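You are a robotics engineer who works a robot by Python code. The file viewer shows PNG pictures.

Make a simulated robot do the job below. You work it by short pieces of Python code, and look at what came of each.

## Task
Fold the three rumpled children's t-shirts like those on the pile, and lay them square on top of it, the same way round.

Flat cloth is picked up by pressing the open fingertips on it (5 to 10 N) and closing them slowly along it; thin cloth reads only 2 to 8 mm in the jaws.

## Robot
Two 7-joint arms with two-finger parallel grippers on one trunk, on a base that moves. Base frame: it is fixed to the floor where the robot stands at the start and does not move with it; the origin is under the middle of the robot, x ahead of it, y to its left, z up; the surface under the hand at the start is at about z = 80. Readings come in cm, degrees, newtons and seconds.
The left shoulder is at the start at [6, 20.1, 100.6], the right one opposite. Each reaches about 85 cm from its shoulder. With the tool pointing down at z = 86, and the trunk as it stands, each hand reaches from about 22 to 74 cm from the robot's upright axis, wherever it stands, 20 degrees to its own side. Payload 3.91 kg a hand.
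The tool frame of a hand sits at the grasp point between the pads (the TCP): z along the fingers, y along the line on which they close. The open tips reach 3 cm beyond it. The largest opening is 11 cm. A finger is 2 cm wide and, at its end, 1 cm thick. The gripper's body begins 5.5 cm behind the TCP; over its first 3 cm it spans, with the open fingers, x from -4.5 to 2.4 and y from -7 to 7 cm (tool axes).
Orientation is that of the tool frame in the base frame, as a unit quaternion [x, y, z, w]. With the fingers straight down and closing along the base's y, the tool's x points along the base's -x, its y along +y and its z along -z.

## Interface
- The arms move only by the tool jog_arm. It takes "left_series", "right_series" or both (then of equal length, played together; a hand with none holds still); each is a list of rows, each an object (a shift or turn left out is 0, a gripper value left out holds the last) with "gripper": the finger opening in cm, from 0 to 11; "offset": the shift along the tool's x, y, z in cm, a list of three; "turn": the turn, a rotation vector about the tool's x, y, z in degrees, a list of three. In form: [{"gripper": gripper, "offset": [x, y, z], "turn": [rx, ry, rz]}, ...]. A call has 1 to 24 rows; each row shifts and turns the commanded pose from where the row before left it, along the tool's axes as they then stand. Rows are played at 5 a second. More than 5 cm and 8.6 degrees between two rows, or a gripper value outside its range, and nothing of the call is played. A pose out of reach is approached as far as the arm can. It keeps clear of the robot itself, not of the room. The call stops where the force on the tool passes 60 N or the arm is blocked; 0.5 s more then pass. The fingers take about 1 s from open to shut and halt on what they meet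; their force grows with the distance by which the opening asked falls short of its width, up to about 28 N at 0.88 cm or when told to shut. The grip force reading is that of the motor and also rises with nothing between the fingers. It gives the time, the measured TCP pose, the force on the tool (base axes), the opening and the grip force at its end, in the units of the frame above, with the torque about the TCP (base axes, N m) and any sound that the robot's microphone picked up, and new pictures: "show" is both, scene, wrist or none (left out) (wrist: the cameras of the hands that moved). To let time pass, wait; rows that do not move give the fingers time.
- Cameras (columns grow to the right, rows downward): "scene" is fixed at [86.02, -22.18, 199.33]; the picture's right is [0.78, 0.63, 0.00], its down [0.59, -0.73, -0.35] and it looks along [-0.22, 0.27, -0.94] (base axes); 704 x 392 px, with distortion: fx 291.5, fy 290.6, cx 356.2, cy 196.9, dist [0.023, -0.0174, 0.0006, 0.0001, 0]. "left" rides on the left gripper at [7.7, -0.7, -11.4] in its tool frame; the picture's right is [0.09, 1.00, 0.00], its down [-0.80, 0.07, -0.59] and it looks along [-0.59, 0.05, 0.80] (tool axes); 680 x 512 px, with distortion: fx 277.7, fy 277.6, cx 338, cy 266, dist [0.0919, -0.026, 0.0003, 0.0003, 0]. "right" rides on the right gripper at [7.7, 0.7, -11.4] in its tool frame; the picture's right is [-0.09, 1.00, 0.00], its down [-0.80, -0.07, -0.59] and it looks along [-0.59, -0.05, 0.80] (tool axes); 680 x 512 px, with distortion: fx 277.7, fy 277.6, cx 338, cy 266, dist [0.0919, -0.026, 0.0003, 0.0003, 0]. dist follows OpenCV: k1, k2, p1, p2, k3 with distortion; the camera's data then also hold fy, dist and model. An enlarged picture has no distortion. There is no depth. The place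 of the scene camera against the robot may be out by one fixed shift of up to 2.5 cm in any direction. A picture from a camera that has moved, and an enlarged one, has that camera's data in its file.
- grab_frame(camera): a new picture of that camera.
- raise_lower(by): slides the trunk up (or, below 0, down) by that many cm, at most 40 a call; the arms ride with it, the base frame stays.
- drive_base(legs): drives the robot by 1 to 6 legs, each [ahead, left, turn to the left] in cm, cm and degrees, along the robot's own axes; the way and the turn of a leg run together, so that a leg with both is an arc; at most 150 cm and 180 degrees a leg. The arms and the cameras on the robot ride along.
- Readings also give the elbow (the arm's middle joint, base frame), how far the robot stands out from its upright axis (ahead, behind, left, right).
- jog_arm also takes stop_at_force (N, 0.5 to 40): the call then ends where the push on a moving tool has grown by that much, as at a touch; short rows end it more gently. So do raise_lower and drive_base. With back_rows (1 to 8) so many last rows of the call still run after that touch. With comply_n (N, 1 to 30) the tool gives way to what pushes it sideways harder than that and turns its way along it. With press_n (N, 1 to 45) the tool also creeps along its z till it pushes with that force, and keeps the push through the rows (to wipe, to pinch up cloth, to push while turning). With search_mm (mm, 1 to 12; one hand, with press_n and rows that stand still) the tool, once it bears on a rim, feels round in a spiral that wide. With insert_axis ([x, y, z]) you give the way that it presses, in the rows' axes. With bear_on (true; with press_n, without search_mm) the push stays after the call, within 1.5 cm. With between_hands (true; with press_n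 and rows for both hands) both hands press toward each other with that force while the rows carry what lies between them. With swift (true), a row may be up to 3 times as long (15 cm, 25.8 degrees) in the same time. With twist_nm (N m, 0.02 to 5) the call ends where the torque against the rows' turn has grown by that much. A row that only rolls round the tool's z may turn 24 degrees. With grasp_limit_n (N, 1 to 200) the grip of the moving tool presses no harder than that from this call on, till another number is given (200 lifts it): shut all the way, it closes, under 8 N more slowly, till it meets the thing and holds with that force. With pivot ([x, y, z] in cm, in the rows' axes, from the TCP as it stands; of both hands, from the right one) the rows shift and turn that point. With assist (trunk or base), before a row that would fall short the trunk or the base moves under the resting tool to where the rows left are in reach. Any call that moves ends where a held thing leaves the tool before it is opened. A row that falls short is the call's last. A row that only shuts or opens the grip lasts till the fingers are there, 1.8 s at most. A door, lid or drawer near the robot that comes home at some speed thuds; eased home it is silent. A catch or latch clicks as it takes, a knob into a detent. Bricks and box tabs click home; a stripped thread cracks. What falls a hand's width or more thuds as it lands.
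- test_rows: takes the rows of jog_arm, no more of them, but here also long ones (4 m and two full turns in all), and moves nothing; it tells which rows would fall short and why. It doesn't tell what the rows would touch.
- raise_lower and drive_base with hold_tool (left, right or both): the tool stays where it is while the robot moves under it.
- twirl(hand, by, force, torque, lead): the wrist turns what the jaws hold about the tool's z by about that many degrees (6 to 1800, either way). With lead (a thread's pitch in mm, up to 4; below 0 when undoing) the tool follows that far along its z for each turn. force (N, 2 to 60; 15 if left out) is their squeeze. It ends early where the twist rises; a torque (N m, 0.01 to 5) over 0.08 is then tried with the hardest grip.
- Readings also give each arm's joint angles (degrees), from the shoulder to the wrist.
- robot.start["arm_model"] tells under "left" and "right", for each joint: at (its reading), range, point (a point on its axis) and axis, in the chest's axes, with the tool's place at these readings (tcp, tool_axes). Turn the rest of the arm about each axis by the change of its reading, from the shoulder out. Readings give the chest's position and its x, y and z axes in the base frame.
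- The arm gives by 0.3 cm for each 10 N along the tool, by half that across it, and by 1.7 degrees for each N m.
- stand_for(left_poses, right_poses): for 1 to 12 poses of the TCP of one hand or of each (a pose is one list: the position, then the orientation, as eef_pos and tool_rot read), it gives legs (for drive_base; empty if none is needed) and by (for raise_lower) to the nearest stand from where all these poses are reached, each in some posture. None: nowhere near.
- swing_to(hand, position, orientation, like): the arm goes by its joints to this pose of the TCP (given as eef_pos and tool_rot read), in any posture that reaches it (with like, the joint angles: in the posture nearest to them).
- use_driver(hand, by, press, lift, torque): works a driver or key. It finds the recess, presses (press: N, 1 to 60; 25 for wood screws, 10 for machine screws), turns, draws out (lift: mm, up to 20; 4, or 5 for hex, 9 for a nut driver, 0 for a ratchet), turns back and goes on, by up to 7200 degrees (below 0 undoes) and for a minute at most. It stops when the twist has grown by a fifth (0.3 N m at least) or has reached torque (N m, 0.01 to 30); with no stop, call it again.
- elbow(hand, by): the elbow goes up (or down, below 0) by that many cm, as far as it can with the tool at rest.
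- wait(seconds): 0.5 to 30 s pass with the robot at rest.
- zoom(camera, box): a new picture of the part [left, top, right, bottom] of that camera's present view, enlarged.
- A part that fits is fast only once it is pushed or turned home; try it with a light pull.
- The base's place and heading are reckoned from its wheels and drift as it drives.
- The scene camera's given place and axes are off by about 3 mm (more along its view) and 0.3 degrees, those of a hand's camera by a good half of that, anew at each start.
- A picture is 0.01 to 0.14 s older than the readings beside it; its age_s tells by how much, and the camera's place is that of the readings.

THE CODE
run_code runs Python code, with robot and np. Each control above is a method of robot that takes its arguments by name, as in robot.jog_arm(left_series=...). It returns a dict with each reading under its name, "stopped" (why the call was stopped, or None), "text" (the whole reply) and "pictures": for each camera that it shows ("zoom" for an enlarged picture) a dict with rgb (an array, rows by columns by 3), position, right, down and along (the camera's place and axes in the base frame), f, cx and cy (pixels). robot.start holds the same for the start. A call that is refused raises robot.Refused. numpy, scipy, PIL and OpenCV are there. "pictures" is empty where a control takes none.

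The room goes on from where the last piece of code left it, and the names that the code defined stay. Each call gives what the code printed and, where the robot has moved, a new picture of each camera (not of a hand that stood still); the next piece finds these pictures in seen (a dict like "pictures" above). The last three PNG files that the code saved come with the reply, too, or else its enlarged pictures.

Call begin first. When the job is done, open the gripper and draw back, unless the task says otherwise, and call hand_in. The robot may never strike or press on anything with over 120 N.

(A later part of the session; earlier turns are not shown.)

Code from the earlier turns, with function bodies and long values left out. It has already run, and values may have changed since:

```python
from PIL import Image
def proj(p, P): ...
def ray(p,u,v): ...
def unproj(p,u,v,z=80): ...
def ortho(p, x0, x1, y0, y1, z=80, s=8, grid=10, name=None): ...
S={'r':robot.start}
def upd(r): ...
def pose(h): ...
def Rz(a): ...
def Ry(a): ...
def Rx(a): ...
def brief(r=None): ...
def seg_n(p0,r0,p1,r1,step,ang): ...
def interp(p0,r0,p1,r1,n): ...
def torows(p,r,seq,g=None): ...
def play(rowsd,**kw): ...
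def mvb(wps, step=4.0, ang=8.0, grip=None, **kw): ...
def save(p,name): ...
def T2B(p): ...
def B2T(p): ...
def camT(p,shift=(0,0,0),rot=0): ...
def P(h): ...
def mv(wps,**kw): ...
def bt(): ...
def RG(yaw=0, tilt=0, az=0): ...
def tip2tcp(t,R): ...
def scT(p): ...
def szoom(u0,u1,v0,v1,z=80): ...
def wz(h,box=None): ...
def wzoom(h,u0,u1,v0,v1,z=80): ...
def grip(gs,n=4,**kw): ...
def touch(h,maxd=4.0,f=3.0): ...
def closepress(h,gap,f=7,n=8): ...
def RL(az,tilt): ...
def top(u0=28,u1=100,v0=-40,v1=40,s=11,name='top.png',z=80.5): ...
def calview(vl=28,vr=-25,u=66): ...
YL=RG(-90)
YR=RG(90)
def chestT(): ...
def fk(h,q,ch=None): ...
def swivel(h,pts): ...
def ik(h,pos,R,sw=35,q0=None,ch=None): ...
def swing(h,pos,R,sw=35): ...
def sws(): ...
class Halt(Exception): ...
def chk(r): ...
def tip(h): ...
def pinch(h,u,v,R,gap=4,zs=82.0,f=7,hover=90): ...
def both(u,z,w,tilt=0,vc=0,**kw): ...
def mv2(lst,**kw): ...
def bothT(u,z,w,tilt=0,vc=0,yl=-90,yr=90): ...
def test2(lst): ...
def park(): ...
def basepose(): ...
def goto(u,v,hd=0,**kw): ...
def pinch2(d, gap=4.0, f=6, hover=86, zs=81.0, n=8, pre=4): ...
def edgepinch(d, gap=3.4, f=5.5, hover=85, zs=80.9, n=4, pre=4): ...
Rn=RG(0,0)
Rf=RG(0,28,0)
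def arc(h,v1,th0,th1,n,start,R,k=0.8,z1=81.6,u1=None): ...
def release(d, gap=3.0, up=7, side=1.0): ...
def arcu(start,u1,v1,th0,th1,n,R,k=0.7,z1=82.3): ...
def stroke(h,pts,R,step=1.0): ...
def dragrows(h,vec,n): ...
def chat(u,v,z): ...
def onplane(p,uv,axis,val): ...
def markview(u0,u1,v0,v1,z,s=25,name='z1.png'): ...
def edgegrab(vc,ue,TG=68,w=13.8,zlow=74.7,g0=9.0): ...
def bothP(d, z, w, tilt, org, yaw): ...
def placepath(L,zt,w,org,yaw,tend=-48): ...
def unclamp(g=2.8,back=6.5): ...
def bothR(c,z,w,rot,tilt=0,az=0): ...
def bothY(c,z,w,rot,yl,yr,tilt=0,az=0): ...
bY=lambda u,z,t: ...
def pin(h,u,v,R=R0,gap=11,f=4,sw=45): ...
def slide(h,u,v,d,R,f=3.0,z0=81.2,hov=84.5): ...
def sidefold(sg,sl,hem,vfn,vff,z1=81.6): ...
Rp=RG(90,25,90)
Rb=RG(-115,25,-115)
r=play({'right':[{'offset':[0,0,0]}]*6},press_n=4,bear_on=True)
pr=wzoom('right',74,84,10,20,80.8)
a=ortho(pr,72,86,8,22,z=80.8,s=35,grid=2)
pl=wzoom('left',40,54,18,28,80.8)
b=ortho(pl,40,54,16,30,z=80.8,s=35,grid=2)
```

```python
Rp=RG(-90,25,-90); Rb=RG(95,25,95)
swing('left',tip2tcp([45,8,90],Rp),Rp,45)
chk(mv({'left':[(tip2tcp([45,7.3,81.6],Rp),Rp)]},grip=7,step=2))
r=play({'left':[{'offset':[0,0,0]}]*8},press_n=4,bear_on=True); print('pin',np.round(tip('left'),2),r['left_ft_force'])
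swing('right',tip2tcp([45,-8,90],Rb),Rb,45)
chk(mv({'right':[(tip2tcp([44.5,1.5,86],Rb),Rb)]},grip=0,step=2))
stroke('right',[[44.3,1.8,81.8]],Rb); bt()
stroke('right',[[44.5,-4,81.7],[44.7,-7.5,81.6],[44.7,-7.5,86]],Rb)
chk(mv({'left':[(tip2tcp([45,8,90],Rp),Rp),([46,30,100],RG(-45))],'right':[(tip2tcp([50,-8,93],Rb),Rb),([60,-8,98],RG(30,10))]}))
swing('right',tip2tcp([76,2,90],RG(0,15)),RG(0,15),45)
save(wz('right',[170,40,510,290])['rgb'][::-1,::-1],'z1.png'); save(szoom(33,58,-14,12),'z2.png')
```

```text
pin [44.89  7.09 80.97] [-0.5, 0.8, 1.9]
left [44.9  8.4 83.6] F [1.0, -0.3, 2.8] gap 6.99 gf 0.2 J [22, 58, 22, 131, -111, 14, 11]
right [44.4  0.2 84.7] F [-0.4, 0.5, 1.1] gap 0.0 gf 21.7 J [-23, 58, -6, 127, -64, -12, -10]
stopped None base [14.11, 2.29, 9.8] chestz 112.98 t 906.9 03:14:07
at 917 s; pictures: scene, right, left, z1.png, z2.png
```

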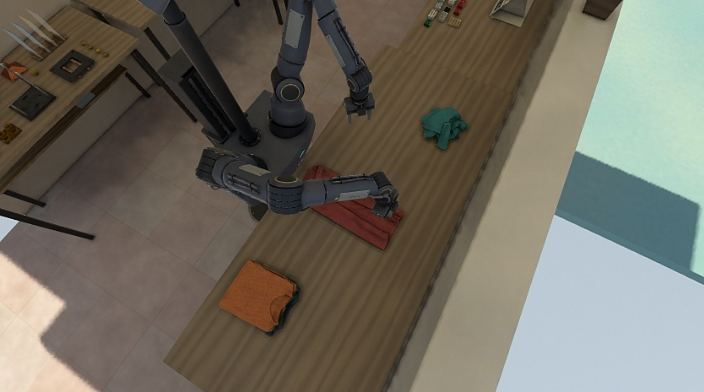

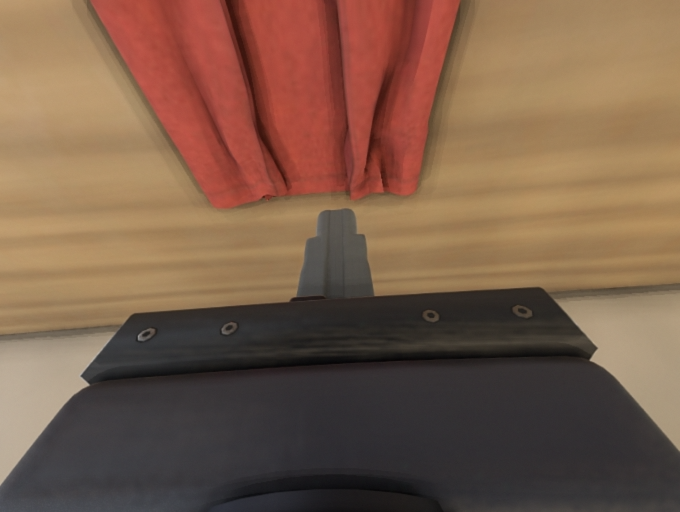

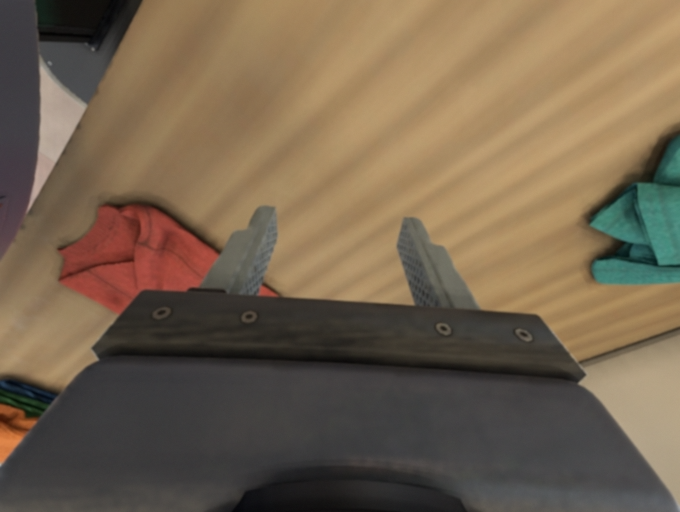

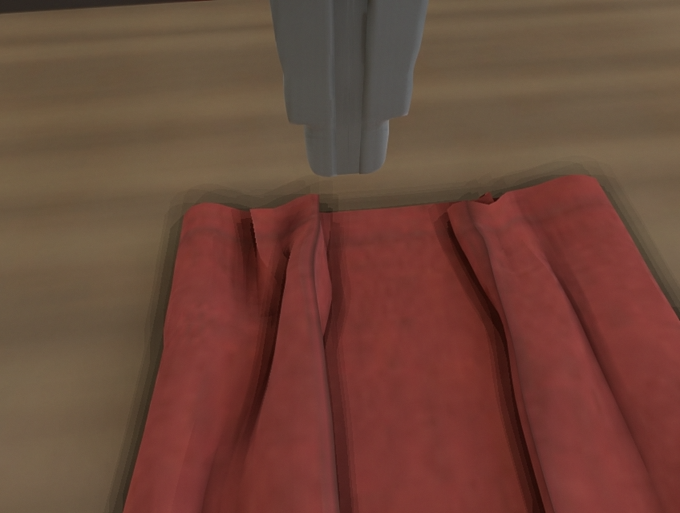

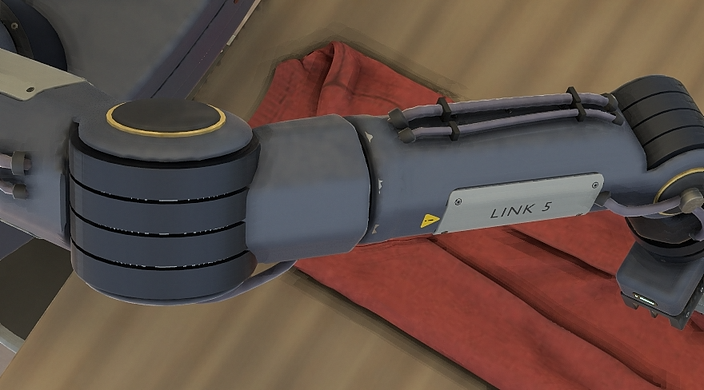

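```python
Rq=RG(0,18)
p=wz('right',[170,40,510,290]); print(unproj(p,680-265,512-250,81.0),unproj(p,680-325,512-260,81.3),unproj(p,680-180,512-240,80.8))
chk(mv({'right':[(tip2tcp([78.3,5.3,84],Rq),Rq)]},grip=1.4,step=2))
chk(mv({'right':[(tip2tcp([78.3,5.3,81.3],Rq),Rq)]},step=1))
r=play({'right':[{'gripper':1.4}]*4+[{'gripper':g} for g in (2.2,3.0,3.8,3.8)]},press_n=2); bt()
chk(mv({'right':[(tip2tcp([78,5.3,85],Rq),Rq),(tip2tcp([76,2,90],RG(0,15)),RG(0,15))]},step=2))
save(wz('right',[170,40,510,290])['rgb'][::-1,::-1],'z1.png')
chk(mv({'right':[([62,-15,98],RG(20,15)),([46,-30,102],RG(45))]},grip=4))
top(28,93,-32,32,s=14);
```

```text
[78.83478943  5.26372639 81.        ] [77.94995324  2.7943718  81.3       ] [79.79708057  8.94537533 80.8       ]
left [ 45.9  29.6 100.1] F [-0.4, -0.2, -0.3] gap 6.99 gf 0.1 J [47, 11, 37, 129, -39, 45, -28]
right [77.5  5.3 83.8] F [-0.2, 0.2, 1.3] gap 3.77 gf 0.0 J [-12, 83, 20, 55, -66, 48, 59]
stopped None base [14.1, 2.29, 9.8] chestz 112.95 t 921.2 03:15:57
at 926 s; pictures: scene, right, z1.png, top.png
```

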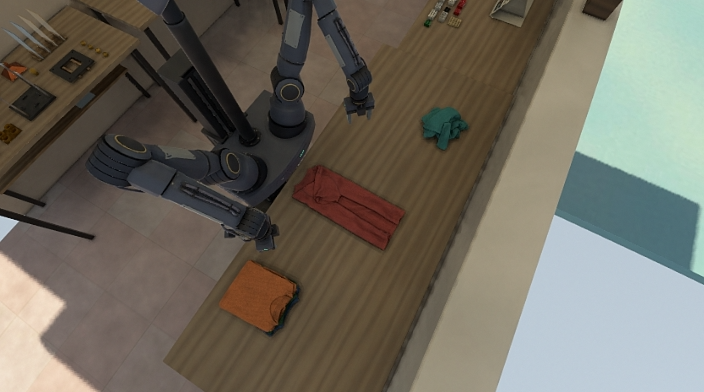

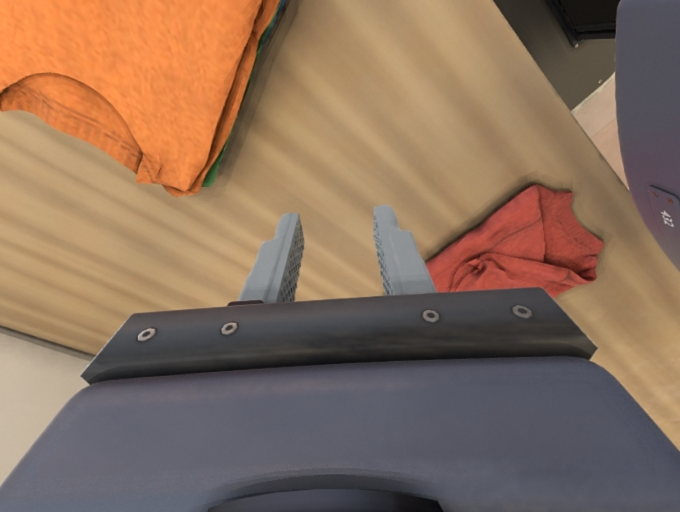

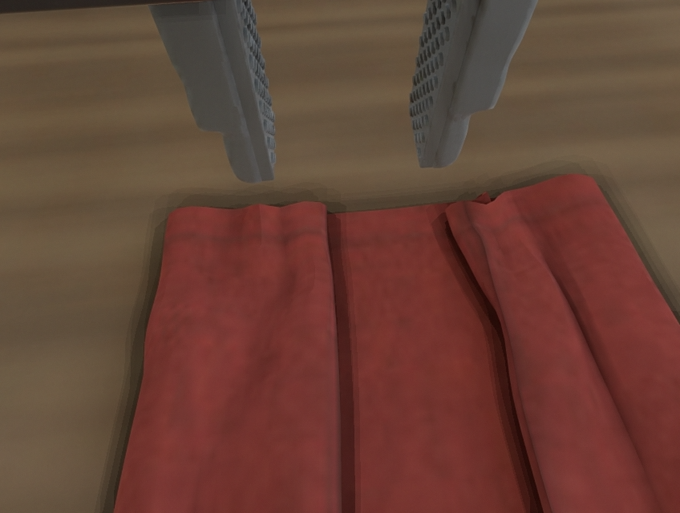

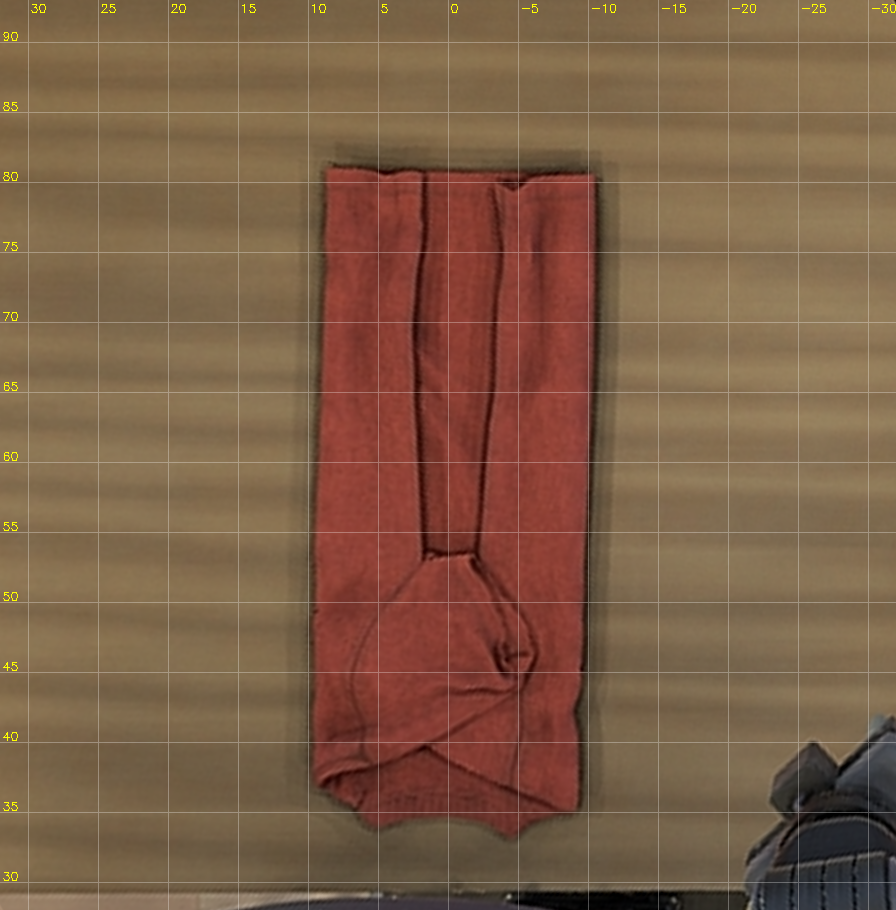

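```python
goto(9,0)
swing('left',[40,13,90],RL(-100,10),40)
p=wzoom('left',32,44,2,12,81); save(p['rgb'][::-1,::-1],'z1.png'); ortho(p,31,46,-1,14,z=81,s=45,grid=2,name='z2.png');
```

```text
base [8.63 0.44 0.6 ]
at 929 s; pictures: scene, right, left, z1.png, z2.png
```

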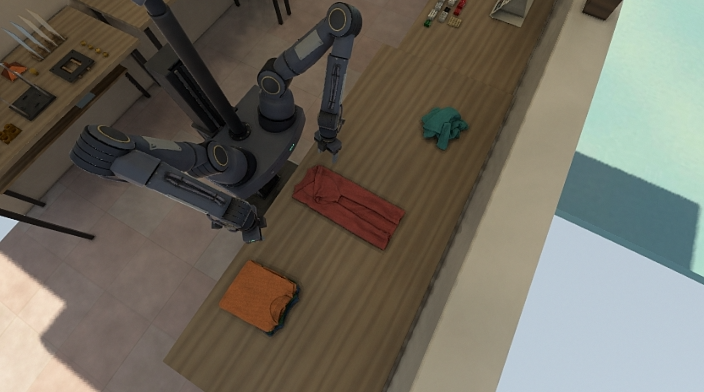

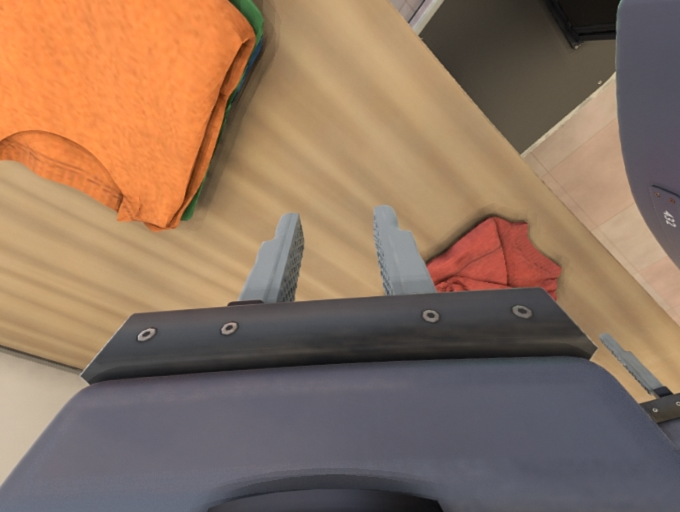

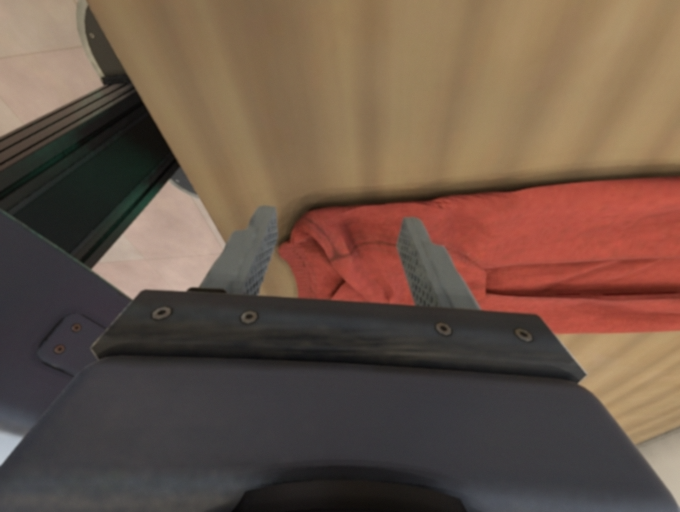

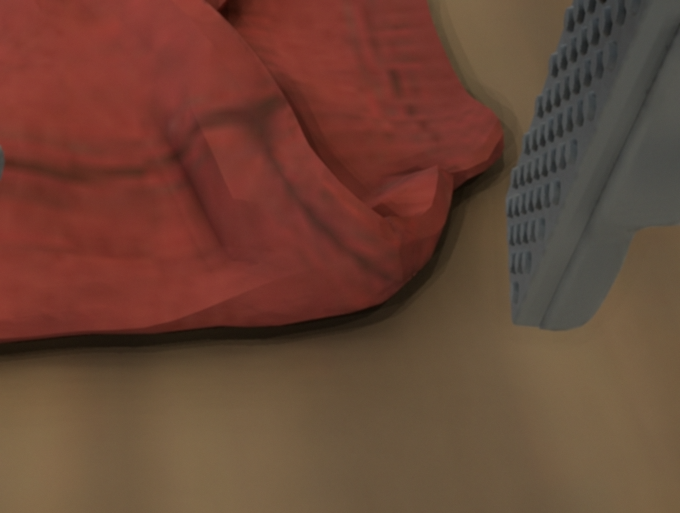

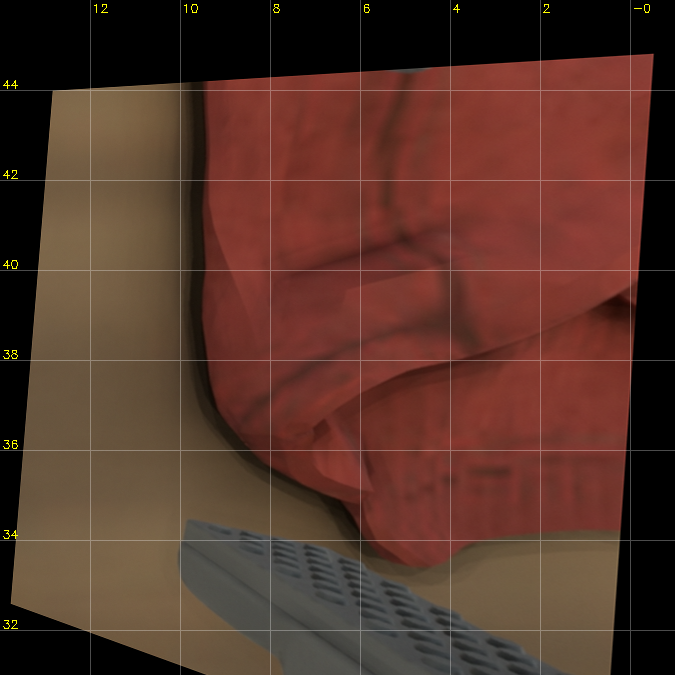

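```python
chk(mv({'left':[(tip2tcp([42,6.8,86],YL),YL)]},grip=0))
stroke('left',[[42,6.8,81.3],[38,6.8,81.1],[36.3,6.8,80.9],[36,6.8,85]],YL)
chk(mv({'left':[([48,22,98],YL)]},grip=4))
goto(14,0)
top(28,93,-32,32,s=14)
swing('left',tip2tcp([76,12,90],YL),YL,35); swing('right',tip2tcp([76,-12,90],YR),YR,35); bt()
pr=wzoom('right',74,84,-12,-2,80.8); a=ortho(pr,72,86,-14,0,z=80.8,s=35,grid=2)
pl=wzoom('left',74,84,1,11,80.8); b=ortho(pl,72,86,0,14,z=80.8,s=35,grid=2); save(np.hstack([b,a]),'z1.png')
```

```text
base [14.06 -0.35  0.6 ]
left [76. 12. 93.] F [-0.1, 0.2, -0.6] gap 3.99 gf 0.0 J [0, 65, 17, 60, -40, 65, -63]
right [ 76.  -12.   92.9] F [-1.0, 0.2, 1.1] gap 3.99 gf 0.0 J [0, 65, 17, 60, -40, 66, -62]
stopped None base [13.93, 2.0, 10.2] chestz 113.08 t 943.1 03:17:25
at 943 s; pictures: scene, right, left, top.png, z1.png
```

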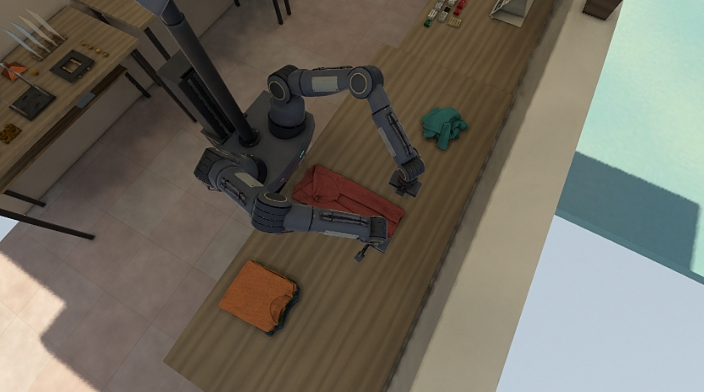

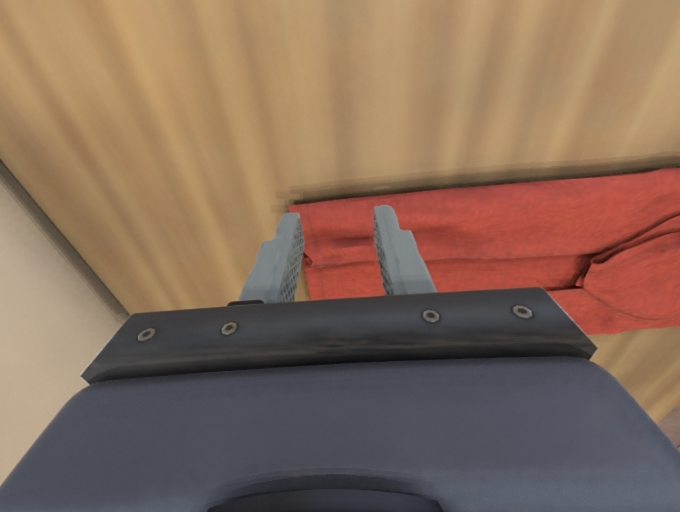

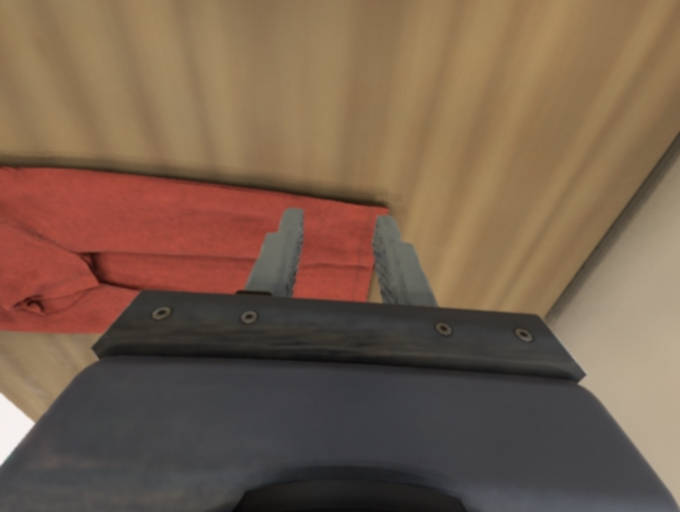

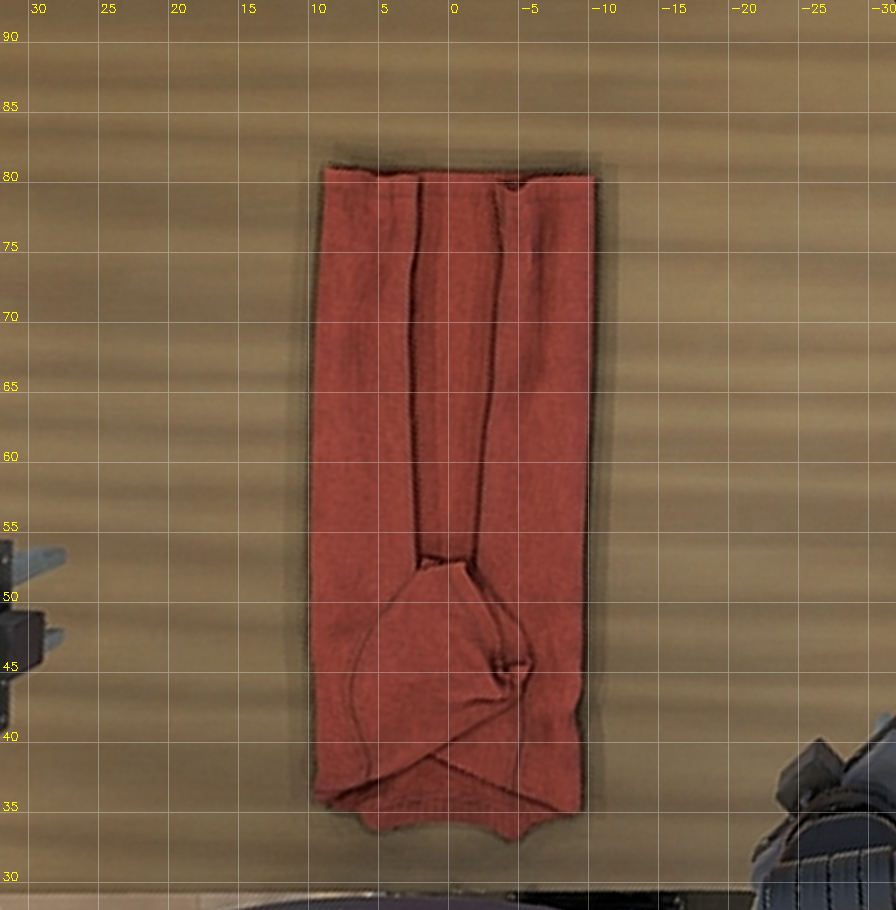

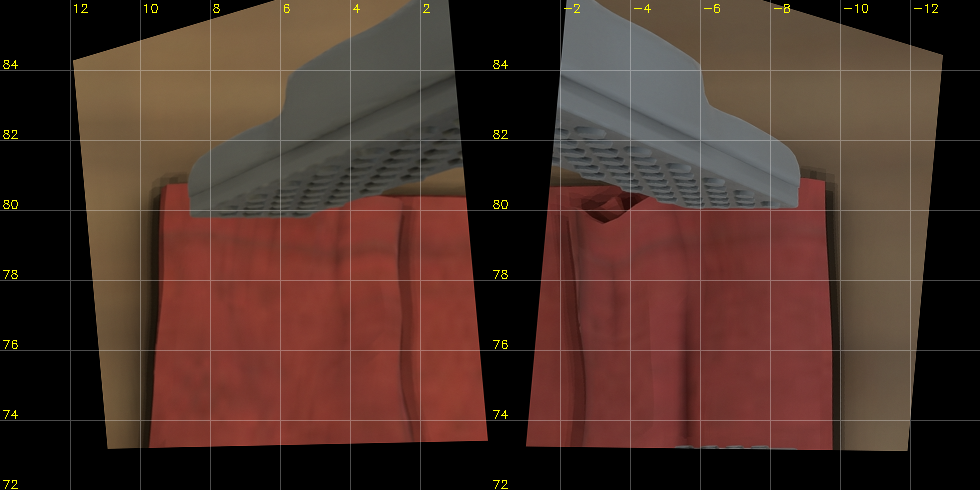

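```python
def halffold(uh,vl,vr,u1,dv):
    edgepinch({'left':(uh,vl,YL,(1,0)),'right':(uh,vr,YR,(1,0))},gap=4.0,zs=81.3)
    st={h:tip(h) for h in ('left','right')}; S['st']=st
    chk(mv({'left':arcu(st['left'],u1,vl+dv,0,70,10,YL),'right':arcu(st['right'],u1,vr+dv,0,70,10,YR)})); bt()
    if min(S['r']['left_finger_gap'],S['r']['right_finger_gap'])<0.25: raise Halt('thin hold')
    bu,bv,_=basepose(); goto(bu-12,bv)
    d={}
    for h,v1,y in (('left',vl+dv,-90),('right',vr+dv,90)):
        a=arcu(st[h],u1,v1,112,180,8,RG(y),z1=82.5); d[h]=[]
        for i,(p,R) in enumerate(a):
            t=p+R.apply([0,0,3]); R2=RG(y,30*(i+1)/len(a)); d[h].append((tip2tcp(t,R2),R2))
    print(test2([{h:d[h][i] for h in d} for i in range(8)]))
    chk(mv(d,step=2)); bt()
halffold(77.9,6.9,-7.1,38.3,0.35)
top(28,68,-20,20,s=22,z=82);
```

```text
left tip [78.25  6.7  80.36] gap 0.37 gf 8.6 F [0.9, -0.4, 6.2]
right tip [78.39 -7.18 80.42] gap 0.4 gf 10.6 F [1.7, 0.4, 5.1]
left [63.9  6.9 96.2] F [0.2, -0.9, 0.2] gap 0.37 gf 9.2 J [-7, 50, 15, 90, -39, 55, -46]
right [63.9 -7.  96.3] F [0.0, 0.3, -0.9] gap 0.4 gf 9.8 J [-7, 49, 15, 90, -39, 55, -46]
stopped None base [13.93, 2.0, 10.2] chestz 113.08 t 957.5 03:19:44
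base [ 1.53 -0.11  0.5 ]
every row is in reach
left [36.9  7.2 85.1] F [0.5, 0.1, 0.7] gap 0.38 gf 9.6 J [-25, 62, -1, 135, -140, 46, 74]
right [36.9 -7.  84.9] F [-0.4, -0.6, -0.2] gap 0.4 gf 10.0 J [-27, 62, -1, 135, -139, 46, 75]
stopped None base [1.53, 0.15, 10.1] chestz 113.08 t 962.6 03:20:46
at 963 s; pictures: scene, right, left, top.png
```

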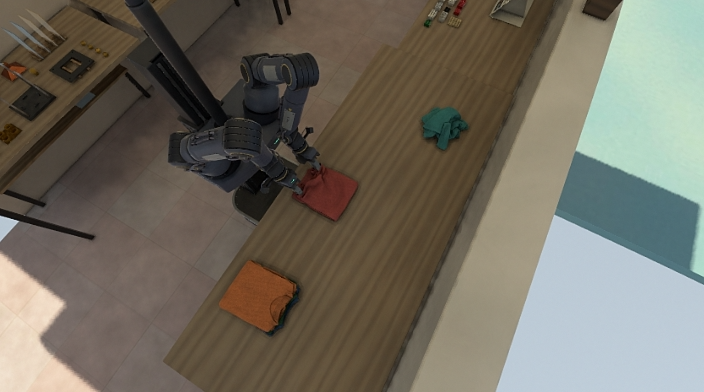

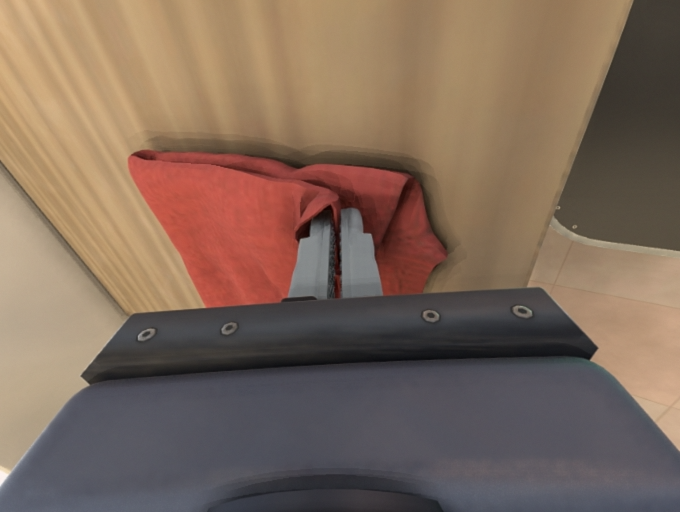

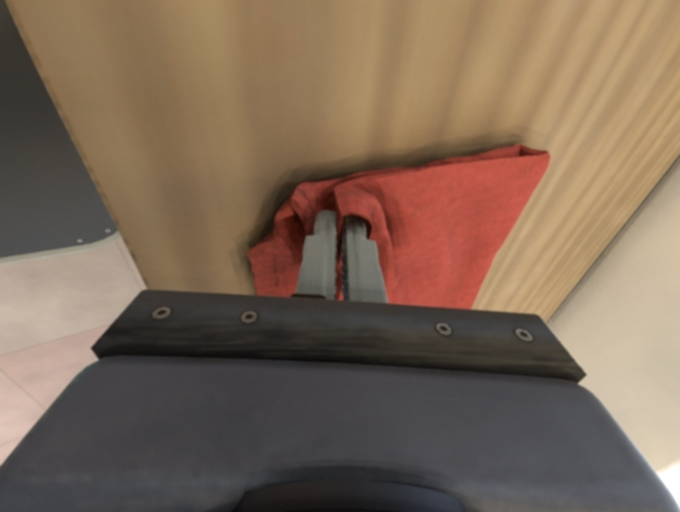

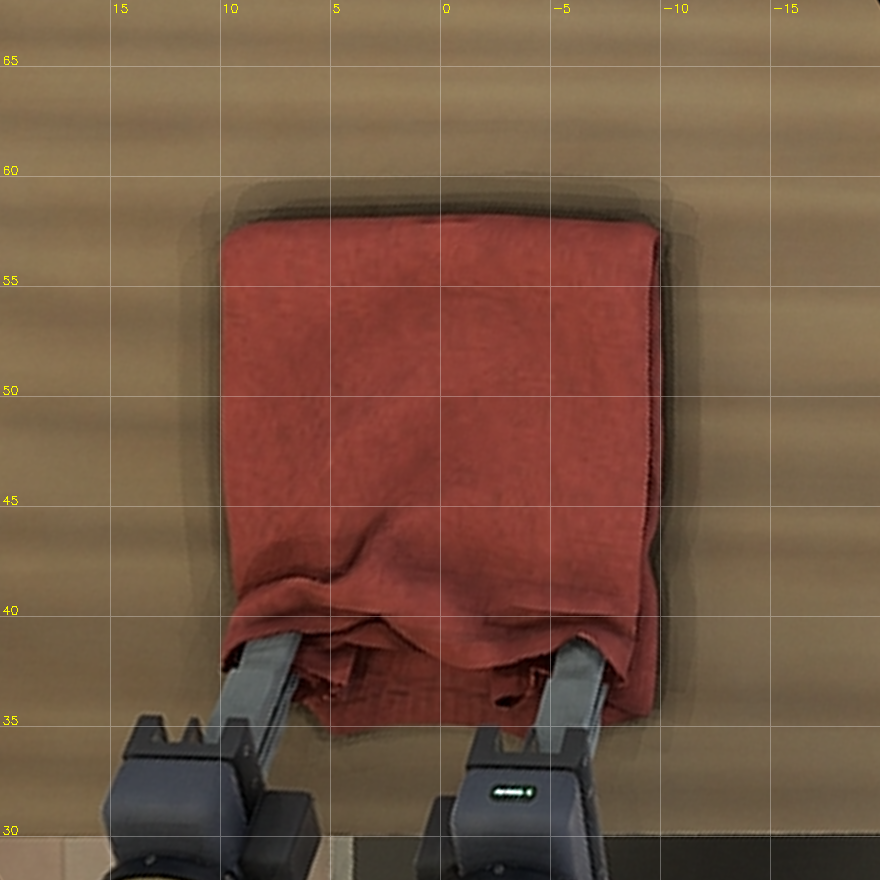

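```python
grip({'left':2.0,'right':2.0},2)
chk(mv({h:[(P(h)[0]+[-2.5,0,0.3],None),(P(h)[0]+[-4.5,0,1.5],None),(P(h)[0]+[-4.5,0,7],None)] for h in ('left','right')},step=1.0))
chk(mv({'left':[([38,30,102],YL)],'right':[([40,-24,98],YR),([40,-15,88],RL(90,25))]},grip=10) if False else mv({'left':[([38,20,98],YL),([38,30,102],YL)],'right':[([40,-24,98],YR),([40,-15,88],RL(90,25))]},grip=10))
save(wz('right',[160,60,520,300])['rgb'][::-1,::-1],'z1.png')
top(28,68,-20,20,s=22,z=82); bt()
```

```text
off target right 0.7 0.2
left [ 38.1  30.3 102. ] F [0.1, 0.9, -0.8] gap 9.96 gf 0.0 J [14, 13, 3, 118, -27, 48, -84]
right [ 40.6 -15.4  88.1] F [-0.3, -1.0, 0.1] gap 9.98 gf 0.1 J [24, 44, 17, 118, -18, 21, -84]
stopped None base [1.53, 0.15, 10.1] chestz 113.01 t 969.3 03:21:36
at 969 s; pictures: scene, right, left, z1.png, top.png
```

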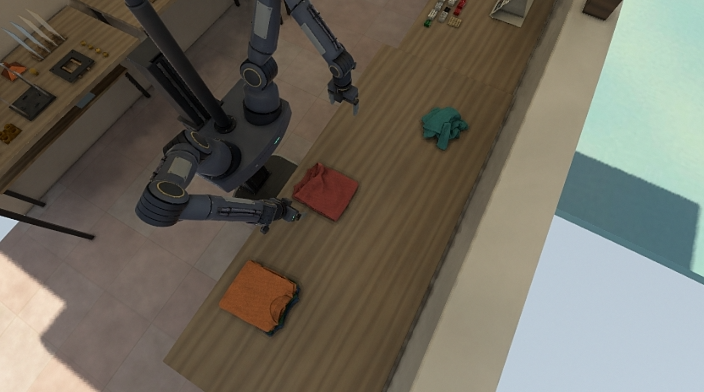

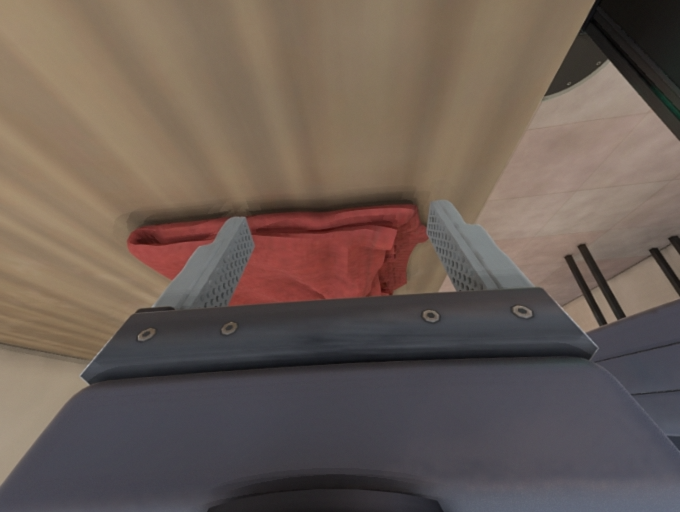

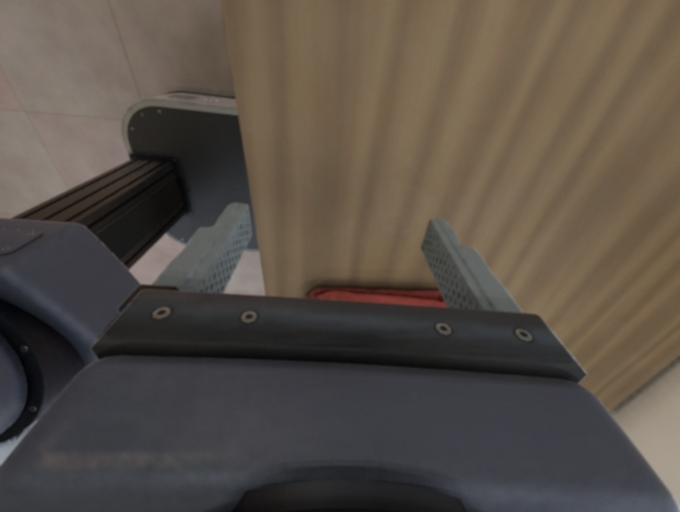

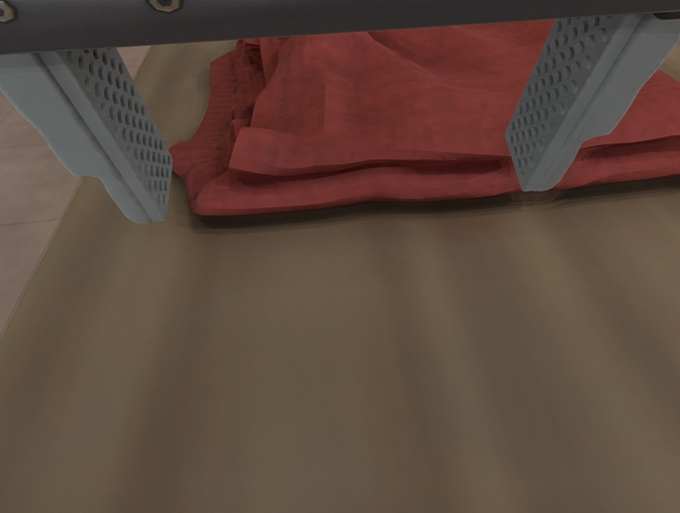

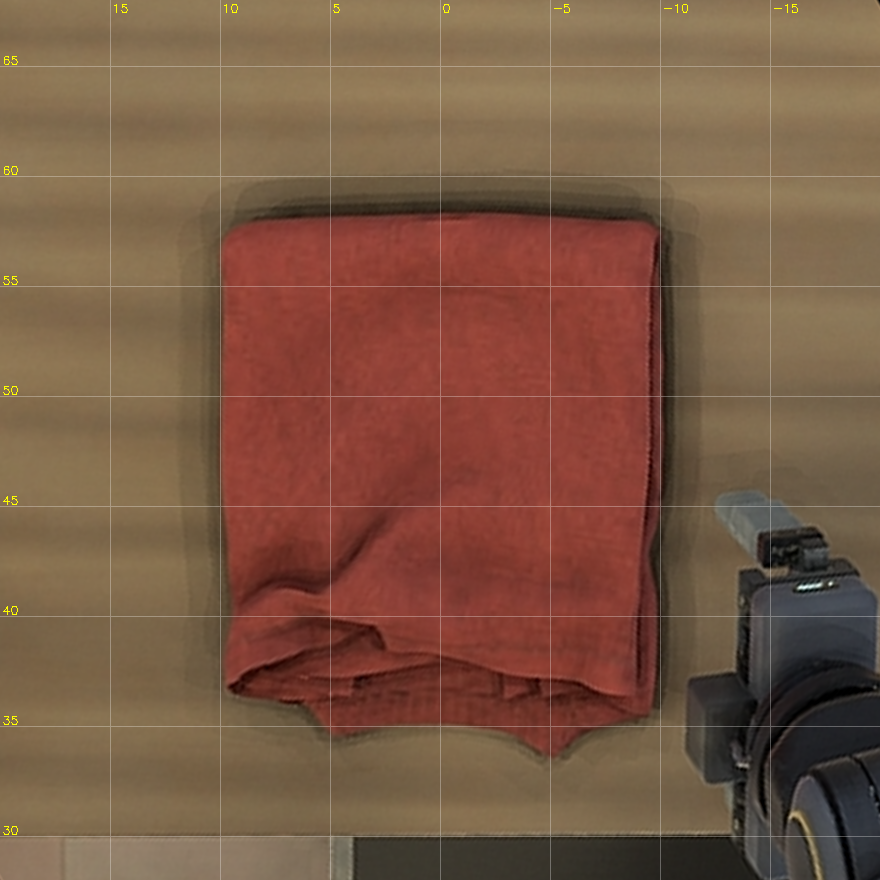

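```python
import inspect
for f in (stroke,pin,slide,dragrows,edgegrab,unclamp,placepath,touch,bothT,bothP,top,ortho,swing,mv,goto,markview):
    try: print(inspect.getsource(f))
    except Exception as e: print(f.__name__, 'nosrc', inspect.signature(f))
print(bt(), P('left'), P('right'))
top(25,70,-22,22,14,82)
```

```text
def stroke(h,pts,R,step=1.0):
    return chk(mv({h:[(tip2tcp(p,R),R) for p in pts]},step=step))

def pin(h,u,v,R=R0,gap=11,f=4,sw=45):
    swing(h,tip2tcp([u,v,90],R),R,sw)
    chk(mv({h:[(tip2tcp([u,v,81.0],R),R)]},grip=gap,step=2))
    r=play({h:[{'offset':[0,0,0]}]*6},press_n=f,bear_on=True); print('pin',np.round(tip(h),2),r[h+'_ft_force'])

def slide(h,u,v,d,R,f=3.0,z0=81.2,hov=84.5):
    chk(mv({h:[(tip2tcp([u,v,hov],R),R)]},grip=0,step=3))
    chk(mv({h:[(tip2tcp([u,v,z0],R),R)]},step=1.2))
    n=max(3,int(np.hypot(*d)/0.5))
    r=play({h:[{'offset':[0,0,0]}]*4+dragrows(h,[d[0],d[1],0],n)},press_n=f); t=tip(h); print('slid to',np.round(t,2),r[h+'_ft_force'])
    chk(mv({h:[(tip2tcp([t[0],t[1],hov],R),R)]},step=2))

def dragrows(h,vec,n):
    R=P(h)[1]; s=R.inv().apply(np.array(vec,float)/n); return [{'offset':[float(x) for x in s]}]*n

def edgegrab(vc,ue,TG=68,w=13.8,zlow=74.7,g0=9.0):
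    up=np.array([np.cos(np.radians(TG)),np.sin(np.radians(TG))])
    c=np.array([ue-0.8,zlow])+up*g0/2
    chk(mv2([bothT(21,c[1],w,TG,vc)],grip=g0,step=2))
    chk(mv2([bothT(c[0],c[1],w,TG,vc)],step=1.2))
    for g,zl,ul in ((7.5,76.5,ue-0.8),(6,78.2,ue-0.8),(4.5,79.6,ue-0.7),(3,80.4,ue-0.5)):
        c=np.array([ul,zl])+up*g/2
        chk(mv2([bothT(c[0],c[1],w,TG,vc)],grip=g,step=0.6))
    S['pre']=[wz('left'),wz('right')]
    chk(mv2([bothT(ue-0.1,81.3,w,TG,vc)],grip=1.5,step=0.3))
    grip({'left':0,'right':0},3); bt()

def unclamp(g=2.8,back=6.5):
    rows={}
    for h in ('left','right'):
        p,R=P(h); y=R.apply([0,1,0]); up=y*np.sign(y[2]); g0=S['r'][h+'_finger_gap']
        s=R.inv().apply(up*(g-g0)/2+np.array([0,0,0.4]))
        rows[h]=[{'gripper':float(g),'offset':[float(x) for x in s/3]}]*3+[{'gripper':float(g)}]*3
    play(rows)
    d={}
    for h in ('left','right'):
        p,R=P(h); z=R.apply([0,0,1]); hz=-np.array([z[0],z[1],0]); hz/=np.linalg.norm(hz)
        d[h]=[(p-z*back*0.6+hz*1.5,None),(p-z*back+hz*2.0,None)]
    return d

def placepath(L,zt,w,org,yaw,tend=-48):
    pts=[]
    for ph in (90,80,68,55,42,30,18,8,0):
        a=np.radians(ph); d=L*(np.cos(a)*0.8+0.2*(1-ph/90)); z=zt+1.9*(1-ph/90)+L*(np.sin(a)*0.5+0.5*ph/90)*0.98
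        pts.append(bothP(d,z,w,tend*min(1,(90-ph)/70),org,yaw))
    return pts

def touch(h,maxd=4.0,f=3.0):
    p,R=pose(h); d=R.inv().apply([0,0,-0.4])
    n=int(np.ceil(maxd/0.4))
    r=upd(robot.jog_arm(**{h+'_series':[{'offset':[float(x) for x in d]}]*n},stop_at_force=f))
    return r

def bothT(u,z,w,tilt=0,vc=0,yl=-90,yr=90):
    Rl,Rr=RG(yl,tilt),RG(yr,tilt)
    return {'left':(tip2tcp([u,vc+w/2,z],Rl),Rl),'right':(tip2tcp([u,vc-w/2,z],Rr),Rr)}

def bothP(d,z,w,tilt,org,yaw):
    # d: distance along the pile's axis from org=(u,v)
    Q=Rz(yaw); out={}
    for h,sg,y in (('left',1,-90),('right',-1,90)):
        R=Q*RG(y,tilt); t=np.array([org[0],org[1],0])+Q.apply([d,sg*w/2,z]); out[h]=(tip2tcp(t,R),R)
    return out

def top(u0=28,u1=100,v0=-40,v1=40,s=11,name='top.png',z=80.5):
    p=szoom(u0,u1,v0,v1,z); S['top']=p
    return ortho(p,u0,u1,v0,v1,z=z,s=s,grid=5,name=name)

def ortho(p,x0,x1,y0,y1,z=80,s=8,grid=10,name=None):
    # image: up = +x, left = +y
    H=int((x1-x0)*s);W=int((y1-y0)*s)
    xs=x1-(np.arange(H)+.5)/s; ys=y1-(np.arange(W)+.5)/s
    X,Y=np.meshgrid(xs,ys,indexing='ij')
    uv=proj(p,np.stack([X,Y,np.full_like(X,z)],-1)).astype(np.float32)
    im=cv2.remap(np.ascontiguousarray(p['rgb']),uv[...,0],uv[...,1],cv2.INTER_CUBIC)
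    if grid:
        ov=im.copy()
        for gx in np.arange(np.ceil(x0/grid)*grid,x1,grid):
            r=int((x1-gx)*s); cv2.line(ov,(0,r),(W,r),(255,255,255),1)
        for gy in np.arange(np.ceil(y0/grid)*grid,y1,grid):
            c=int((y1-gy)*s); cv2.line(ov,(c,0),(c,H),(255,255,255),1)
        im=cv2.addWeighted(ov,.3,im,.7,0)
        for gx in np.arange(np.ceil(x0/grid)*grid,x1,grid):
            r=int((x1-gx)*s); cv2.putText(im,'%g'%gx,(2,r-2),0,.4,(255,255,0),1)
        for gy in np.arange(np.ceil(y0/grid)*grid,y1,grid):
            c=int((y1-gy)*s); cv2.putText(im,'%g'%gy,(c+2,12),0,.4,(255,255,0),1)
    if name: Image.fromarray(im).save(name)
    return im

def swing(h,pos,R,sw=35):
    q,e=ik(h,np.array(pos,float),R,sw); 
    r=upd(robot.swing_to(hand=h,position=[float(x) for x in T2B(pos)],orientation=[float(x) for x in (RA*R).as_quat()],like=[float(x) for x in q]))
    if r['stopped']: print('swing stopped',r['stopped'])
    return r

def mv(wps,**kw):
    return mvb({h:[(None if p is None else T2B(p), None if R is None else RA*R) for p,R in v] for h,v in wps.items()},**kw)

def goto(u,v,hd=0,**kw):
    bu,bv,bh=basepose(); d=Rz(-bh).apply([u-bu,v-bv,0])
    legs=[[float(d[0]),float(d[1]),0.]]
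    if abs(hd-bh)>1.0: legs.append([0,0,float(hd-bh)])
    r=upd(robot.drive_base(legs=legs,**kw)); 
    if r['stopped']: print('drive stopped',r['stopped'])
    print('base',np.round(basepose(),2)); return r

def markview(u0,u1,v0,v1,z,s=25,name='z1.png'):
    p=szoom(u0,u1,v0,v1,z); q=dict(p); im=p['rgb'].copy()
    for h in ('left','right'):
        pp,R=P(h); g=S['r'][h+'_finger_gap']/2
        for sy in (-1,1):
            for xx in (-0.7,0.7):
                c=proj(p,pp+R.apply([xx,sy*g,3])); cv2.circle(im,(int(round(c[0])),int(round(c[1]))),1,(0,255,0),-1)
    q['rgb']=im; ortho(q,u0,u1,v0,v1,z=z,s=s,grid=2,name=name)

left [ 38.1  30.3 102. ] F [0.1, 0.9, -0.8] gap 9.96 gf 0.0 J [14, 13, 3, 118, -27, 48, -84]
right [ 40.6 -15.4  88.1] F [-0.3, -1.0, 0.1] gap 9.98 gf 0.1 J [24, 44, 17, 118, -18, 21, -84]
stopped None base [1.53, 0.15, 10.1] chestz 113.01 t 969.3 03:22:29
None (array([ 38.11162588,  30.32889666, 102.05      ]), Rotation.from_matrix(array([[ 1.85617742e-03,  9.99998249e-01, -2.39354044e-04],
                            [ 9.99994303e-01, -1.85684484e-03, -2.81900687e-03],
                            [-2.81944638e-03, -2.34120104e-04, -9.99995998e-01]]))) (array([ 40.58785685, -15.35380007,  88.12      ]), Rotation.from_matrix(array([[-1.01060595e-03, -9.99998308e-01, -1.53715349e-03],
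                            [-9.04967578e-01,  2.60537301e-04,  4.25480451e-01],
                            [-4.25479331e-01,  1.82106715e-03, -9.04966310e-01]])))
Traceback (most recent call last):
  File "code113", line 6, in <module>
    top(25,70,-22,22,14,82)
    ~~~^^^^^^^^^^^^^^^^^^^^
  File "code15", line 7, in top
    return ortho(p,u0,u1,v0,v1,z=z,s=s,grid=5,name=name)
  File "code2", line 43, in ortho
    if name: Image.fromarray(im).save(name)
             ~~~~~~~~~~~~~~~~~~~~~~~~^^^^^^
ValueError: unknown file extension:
at 969 s; pictures: 727_zoom.png
```

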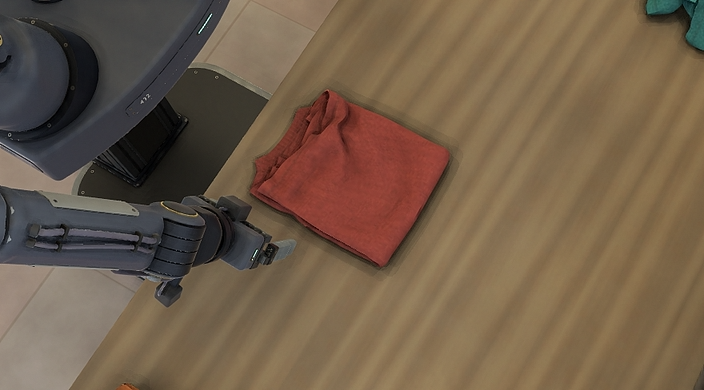

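```python
top(28,64,-16,16,22,z=82)
im=wz('right'); 
print(type(im))
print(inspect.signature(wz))
```

```text
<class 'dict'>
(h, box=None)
at 969 s; pictures: top.png
```

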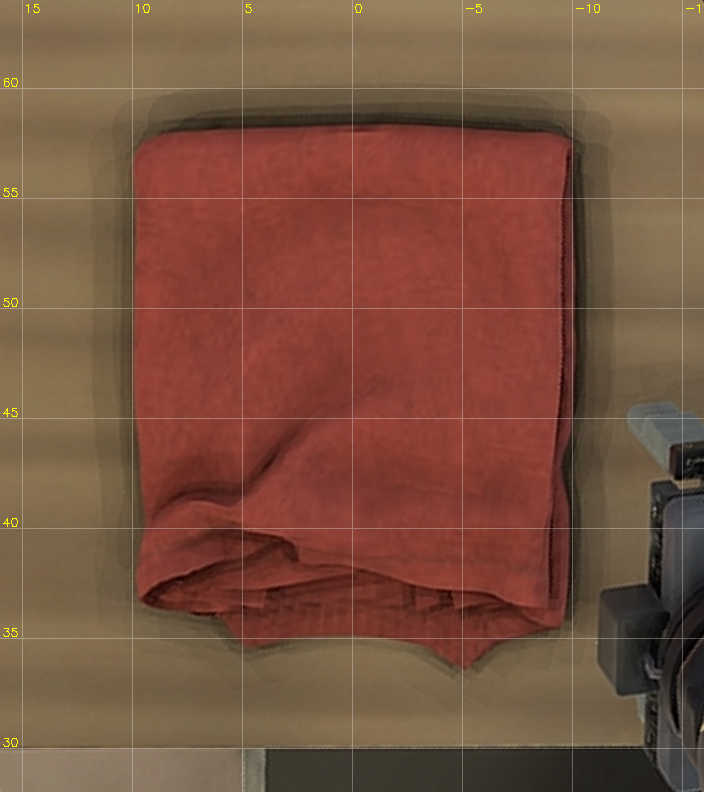

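```python
chk(mv({'right':[(np.array([40,-22,98.]),None)]},step=3))
R=RL(-90,25)
print(R.as_matrix().round(2))
swing('left',np.array([40,16,90.]),R,45)
p=wz('left'); save(p,'z1.png') if 'name' not in str(inspect.signature(save)) else None
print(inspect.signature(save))
Image.fromarray(p['rgb']).save('z1.png')
bt()
```

```text
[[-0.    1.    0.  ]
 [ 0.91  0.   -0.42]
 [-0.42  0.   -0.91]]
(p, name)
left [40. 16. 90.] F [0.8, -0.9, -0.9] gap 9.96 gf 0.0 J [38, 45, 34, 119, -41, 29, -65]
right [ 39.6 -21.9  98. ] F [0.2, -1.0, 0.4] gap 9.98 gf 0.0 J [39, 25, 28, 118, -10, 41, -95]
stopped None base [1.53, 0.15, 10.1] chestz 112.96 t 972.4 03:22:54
at 972 s; pictures: scene, right, left, z1.png
```

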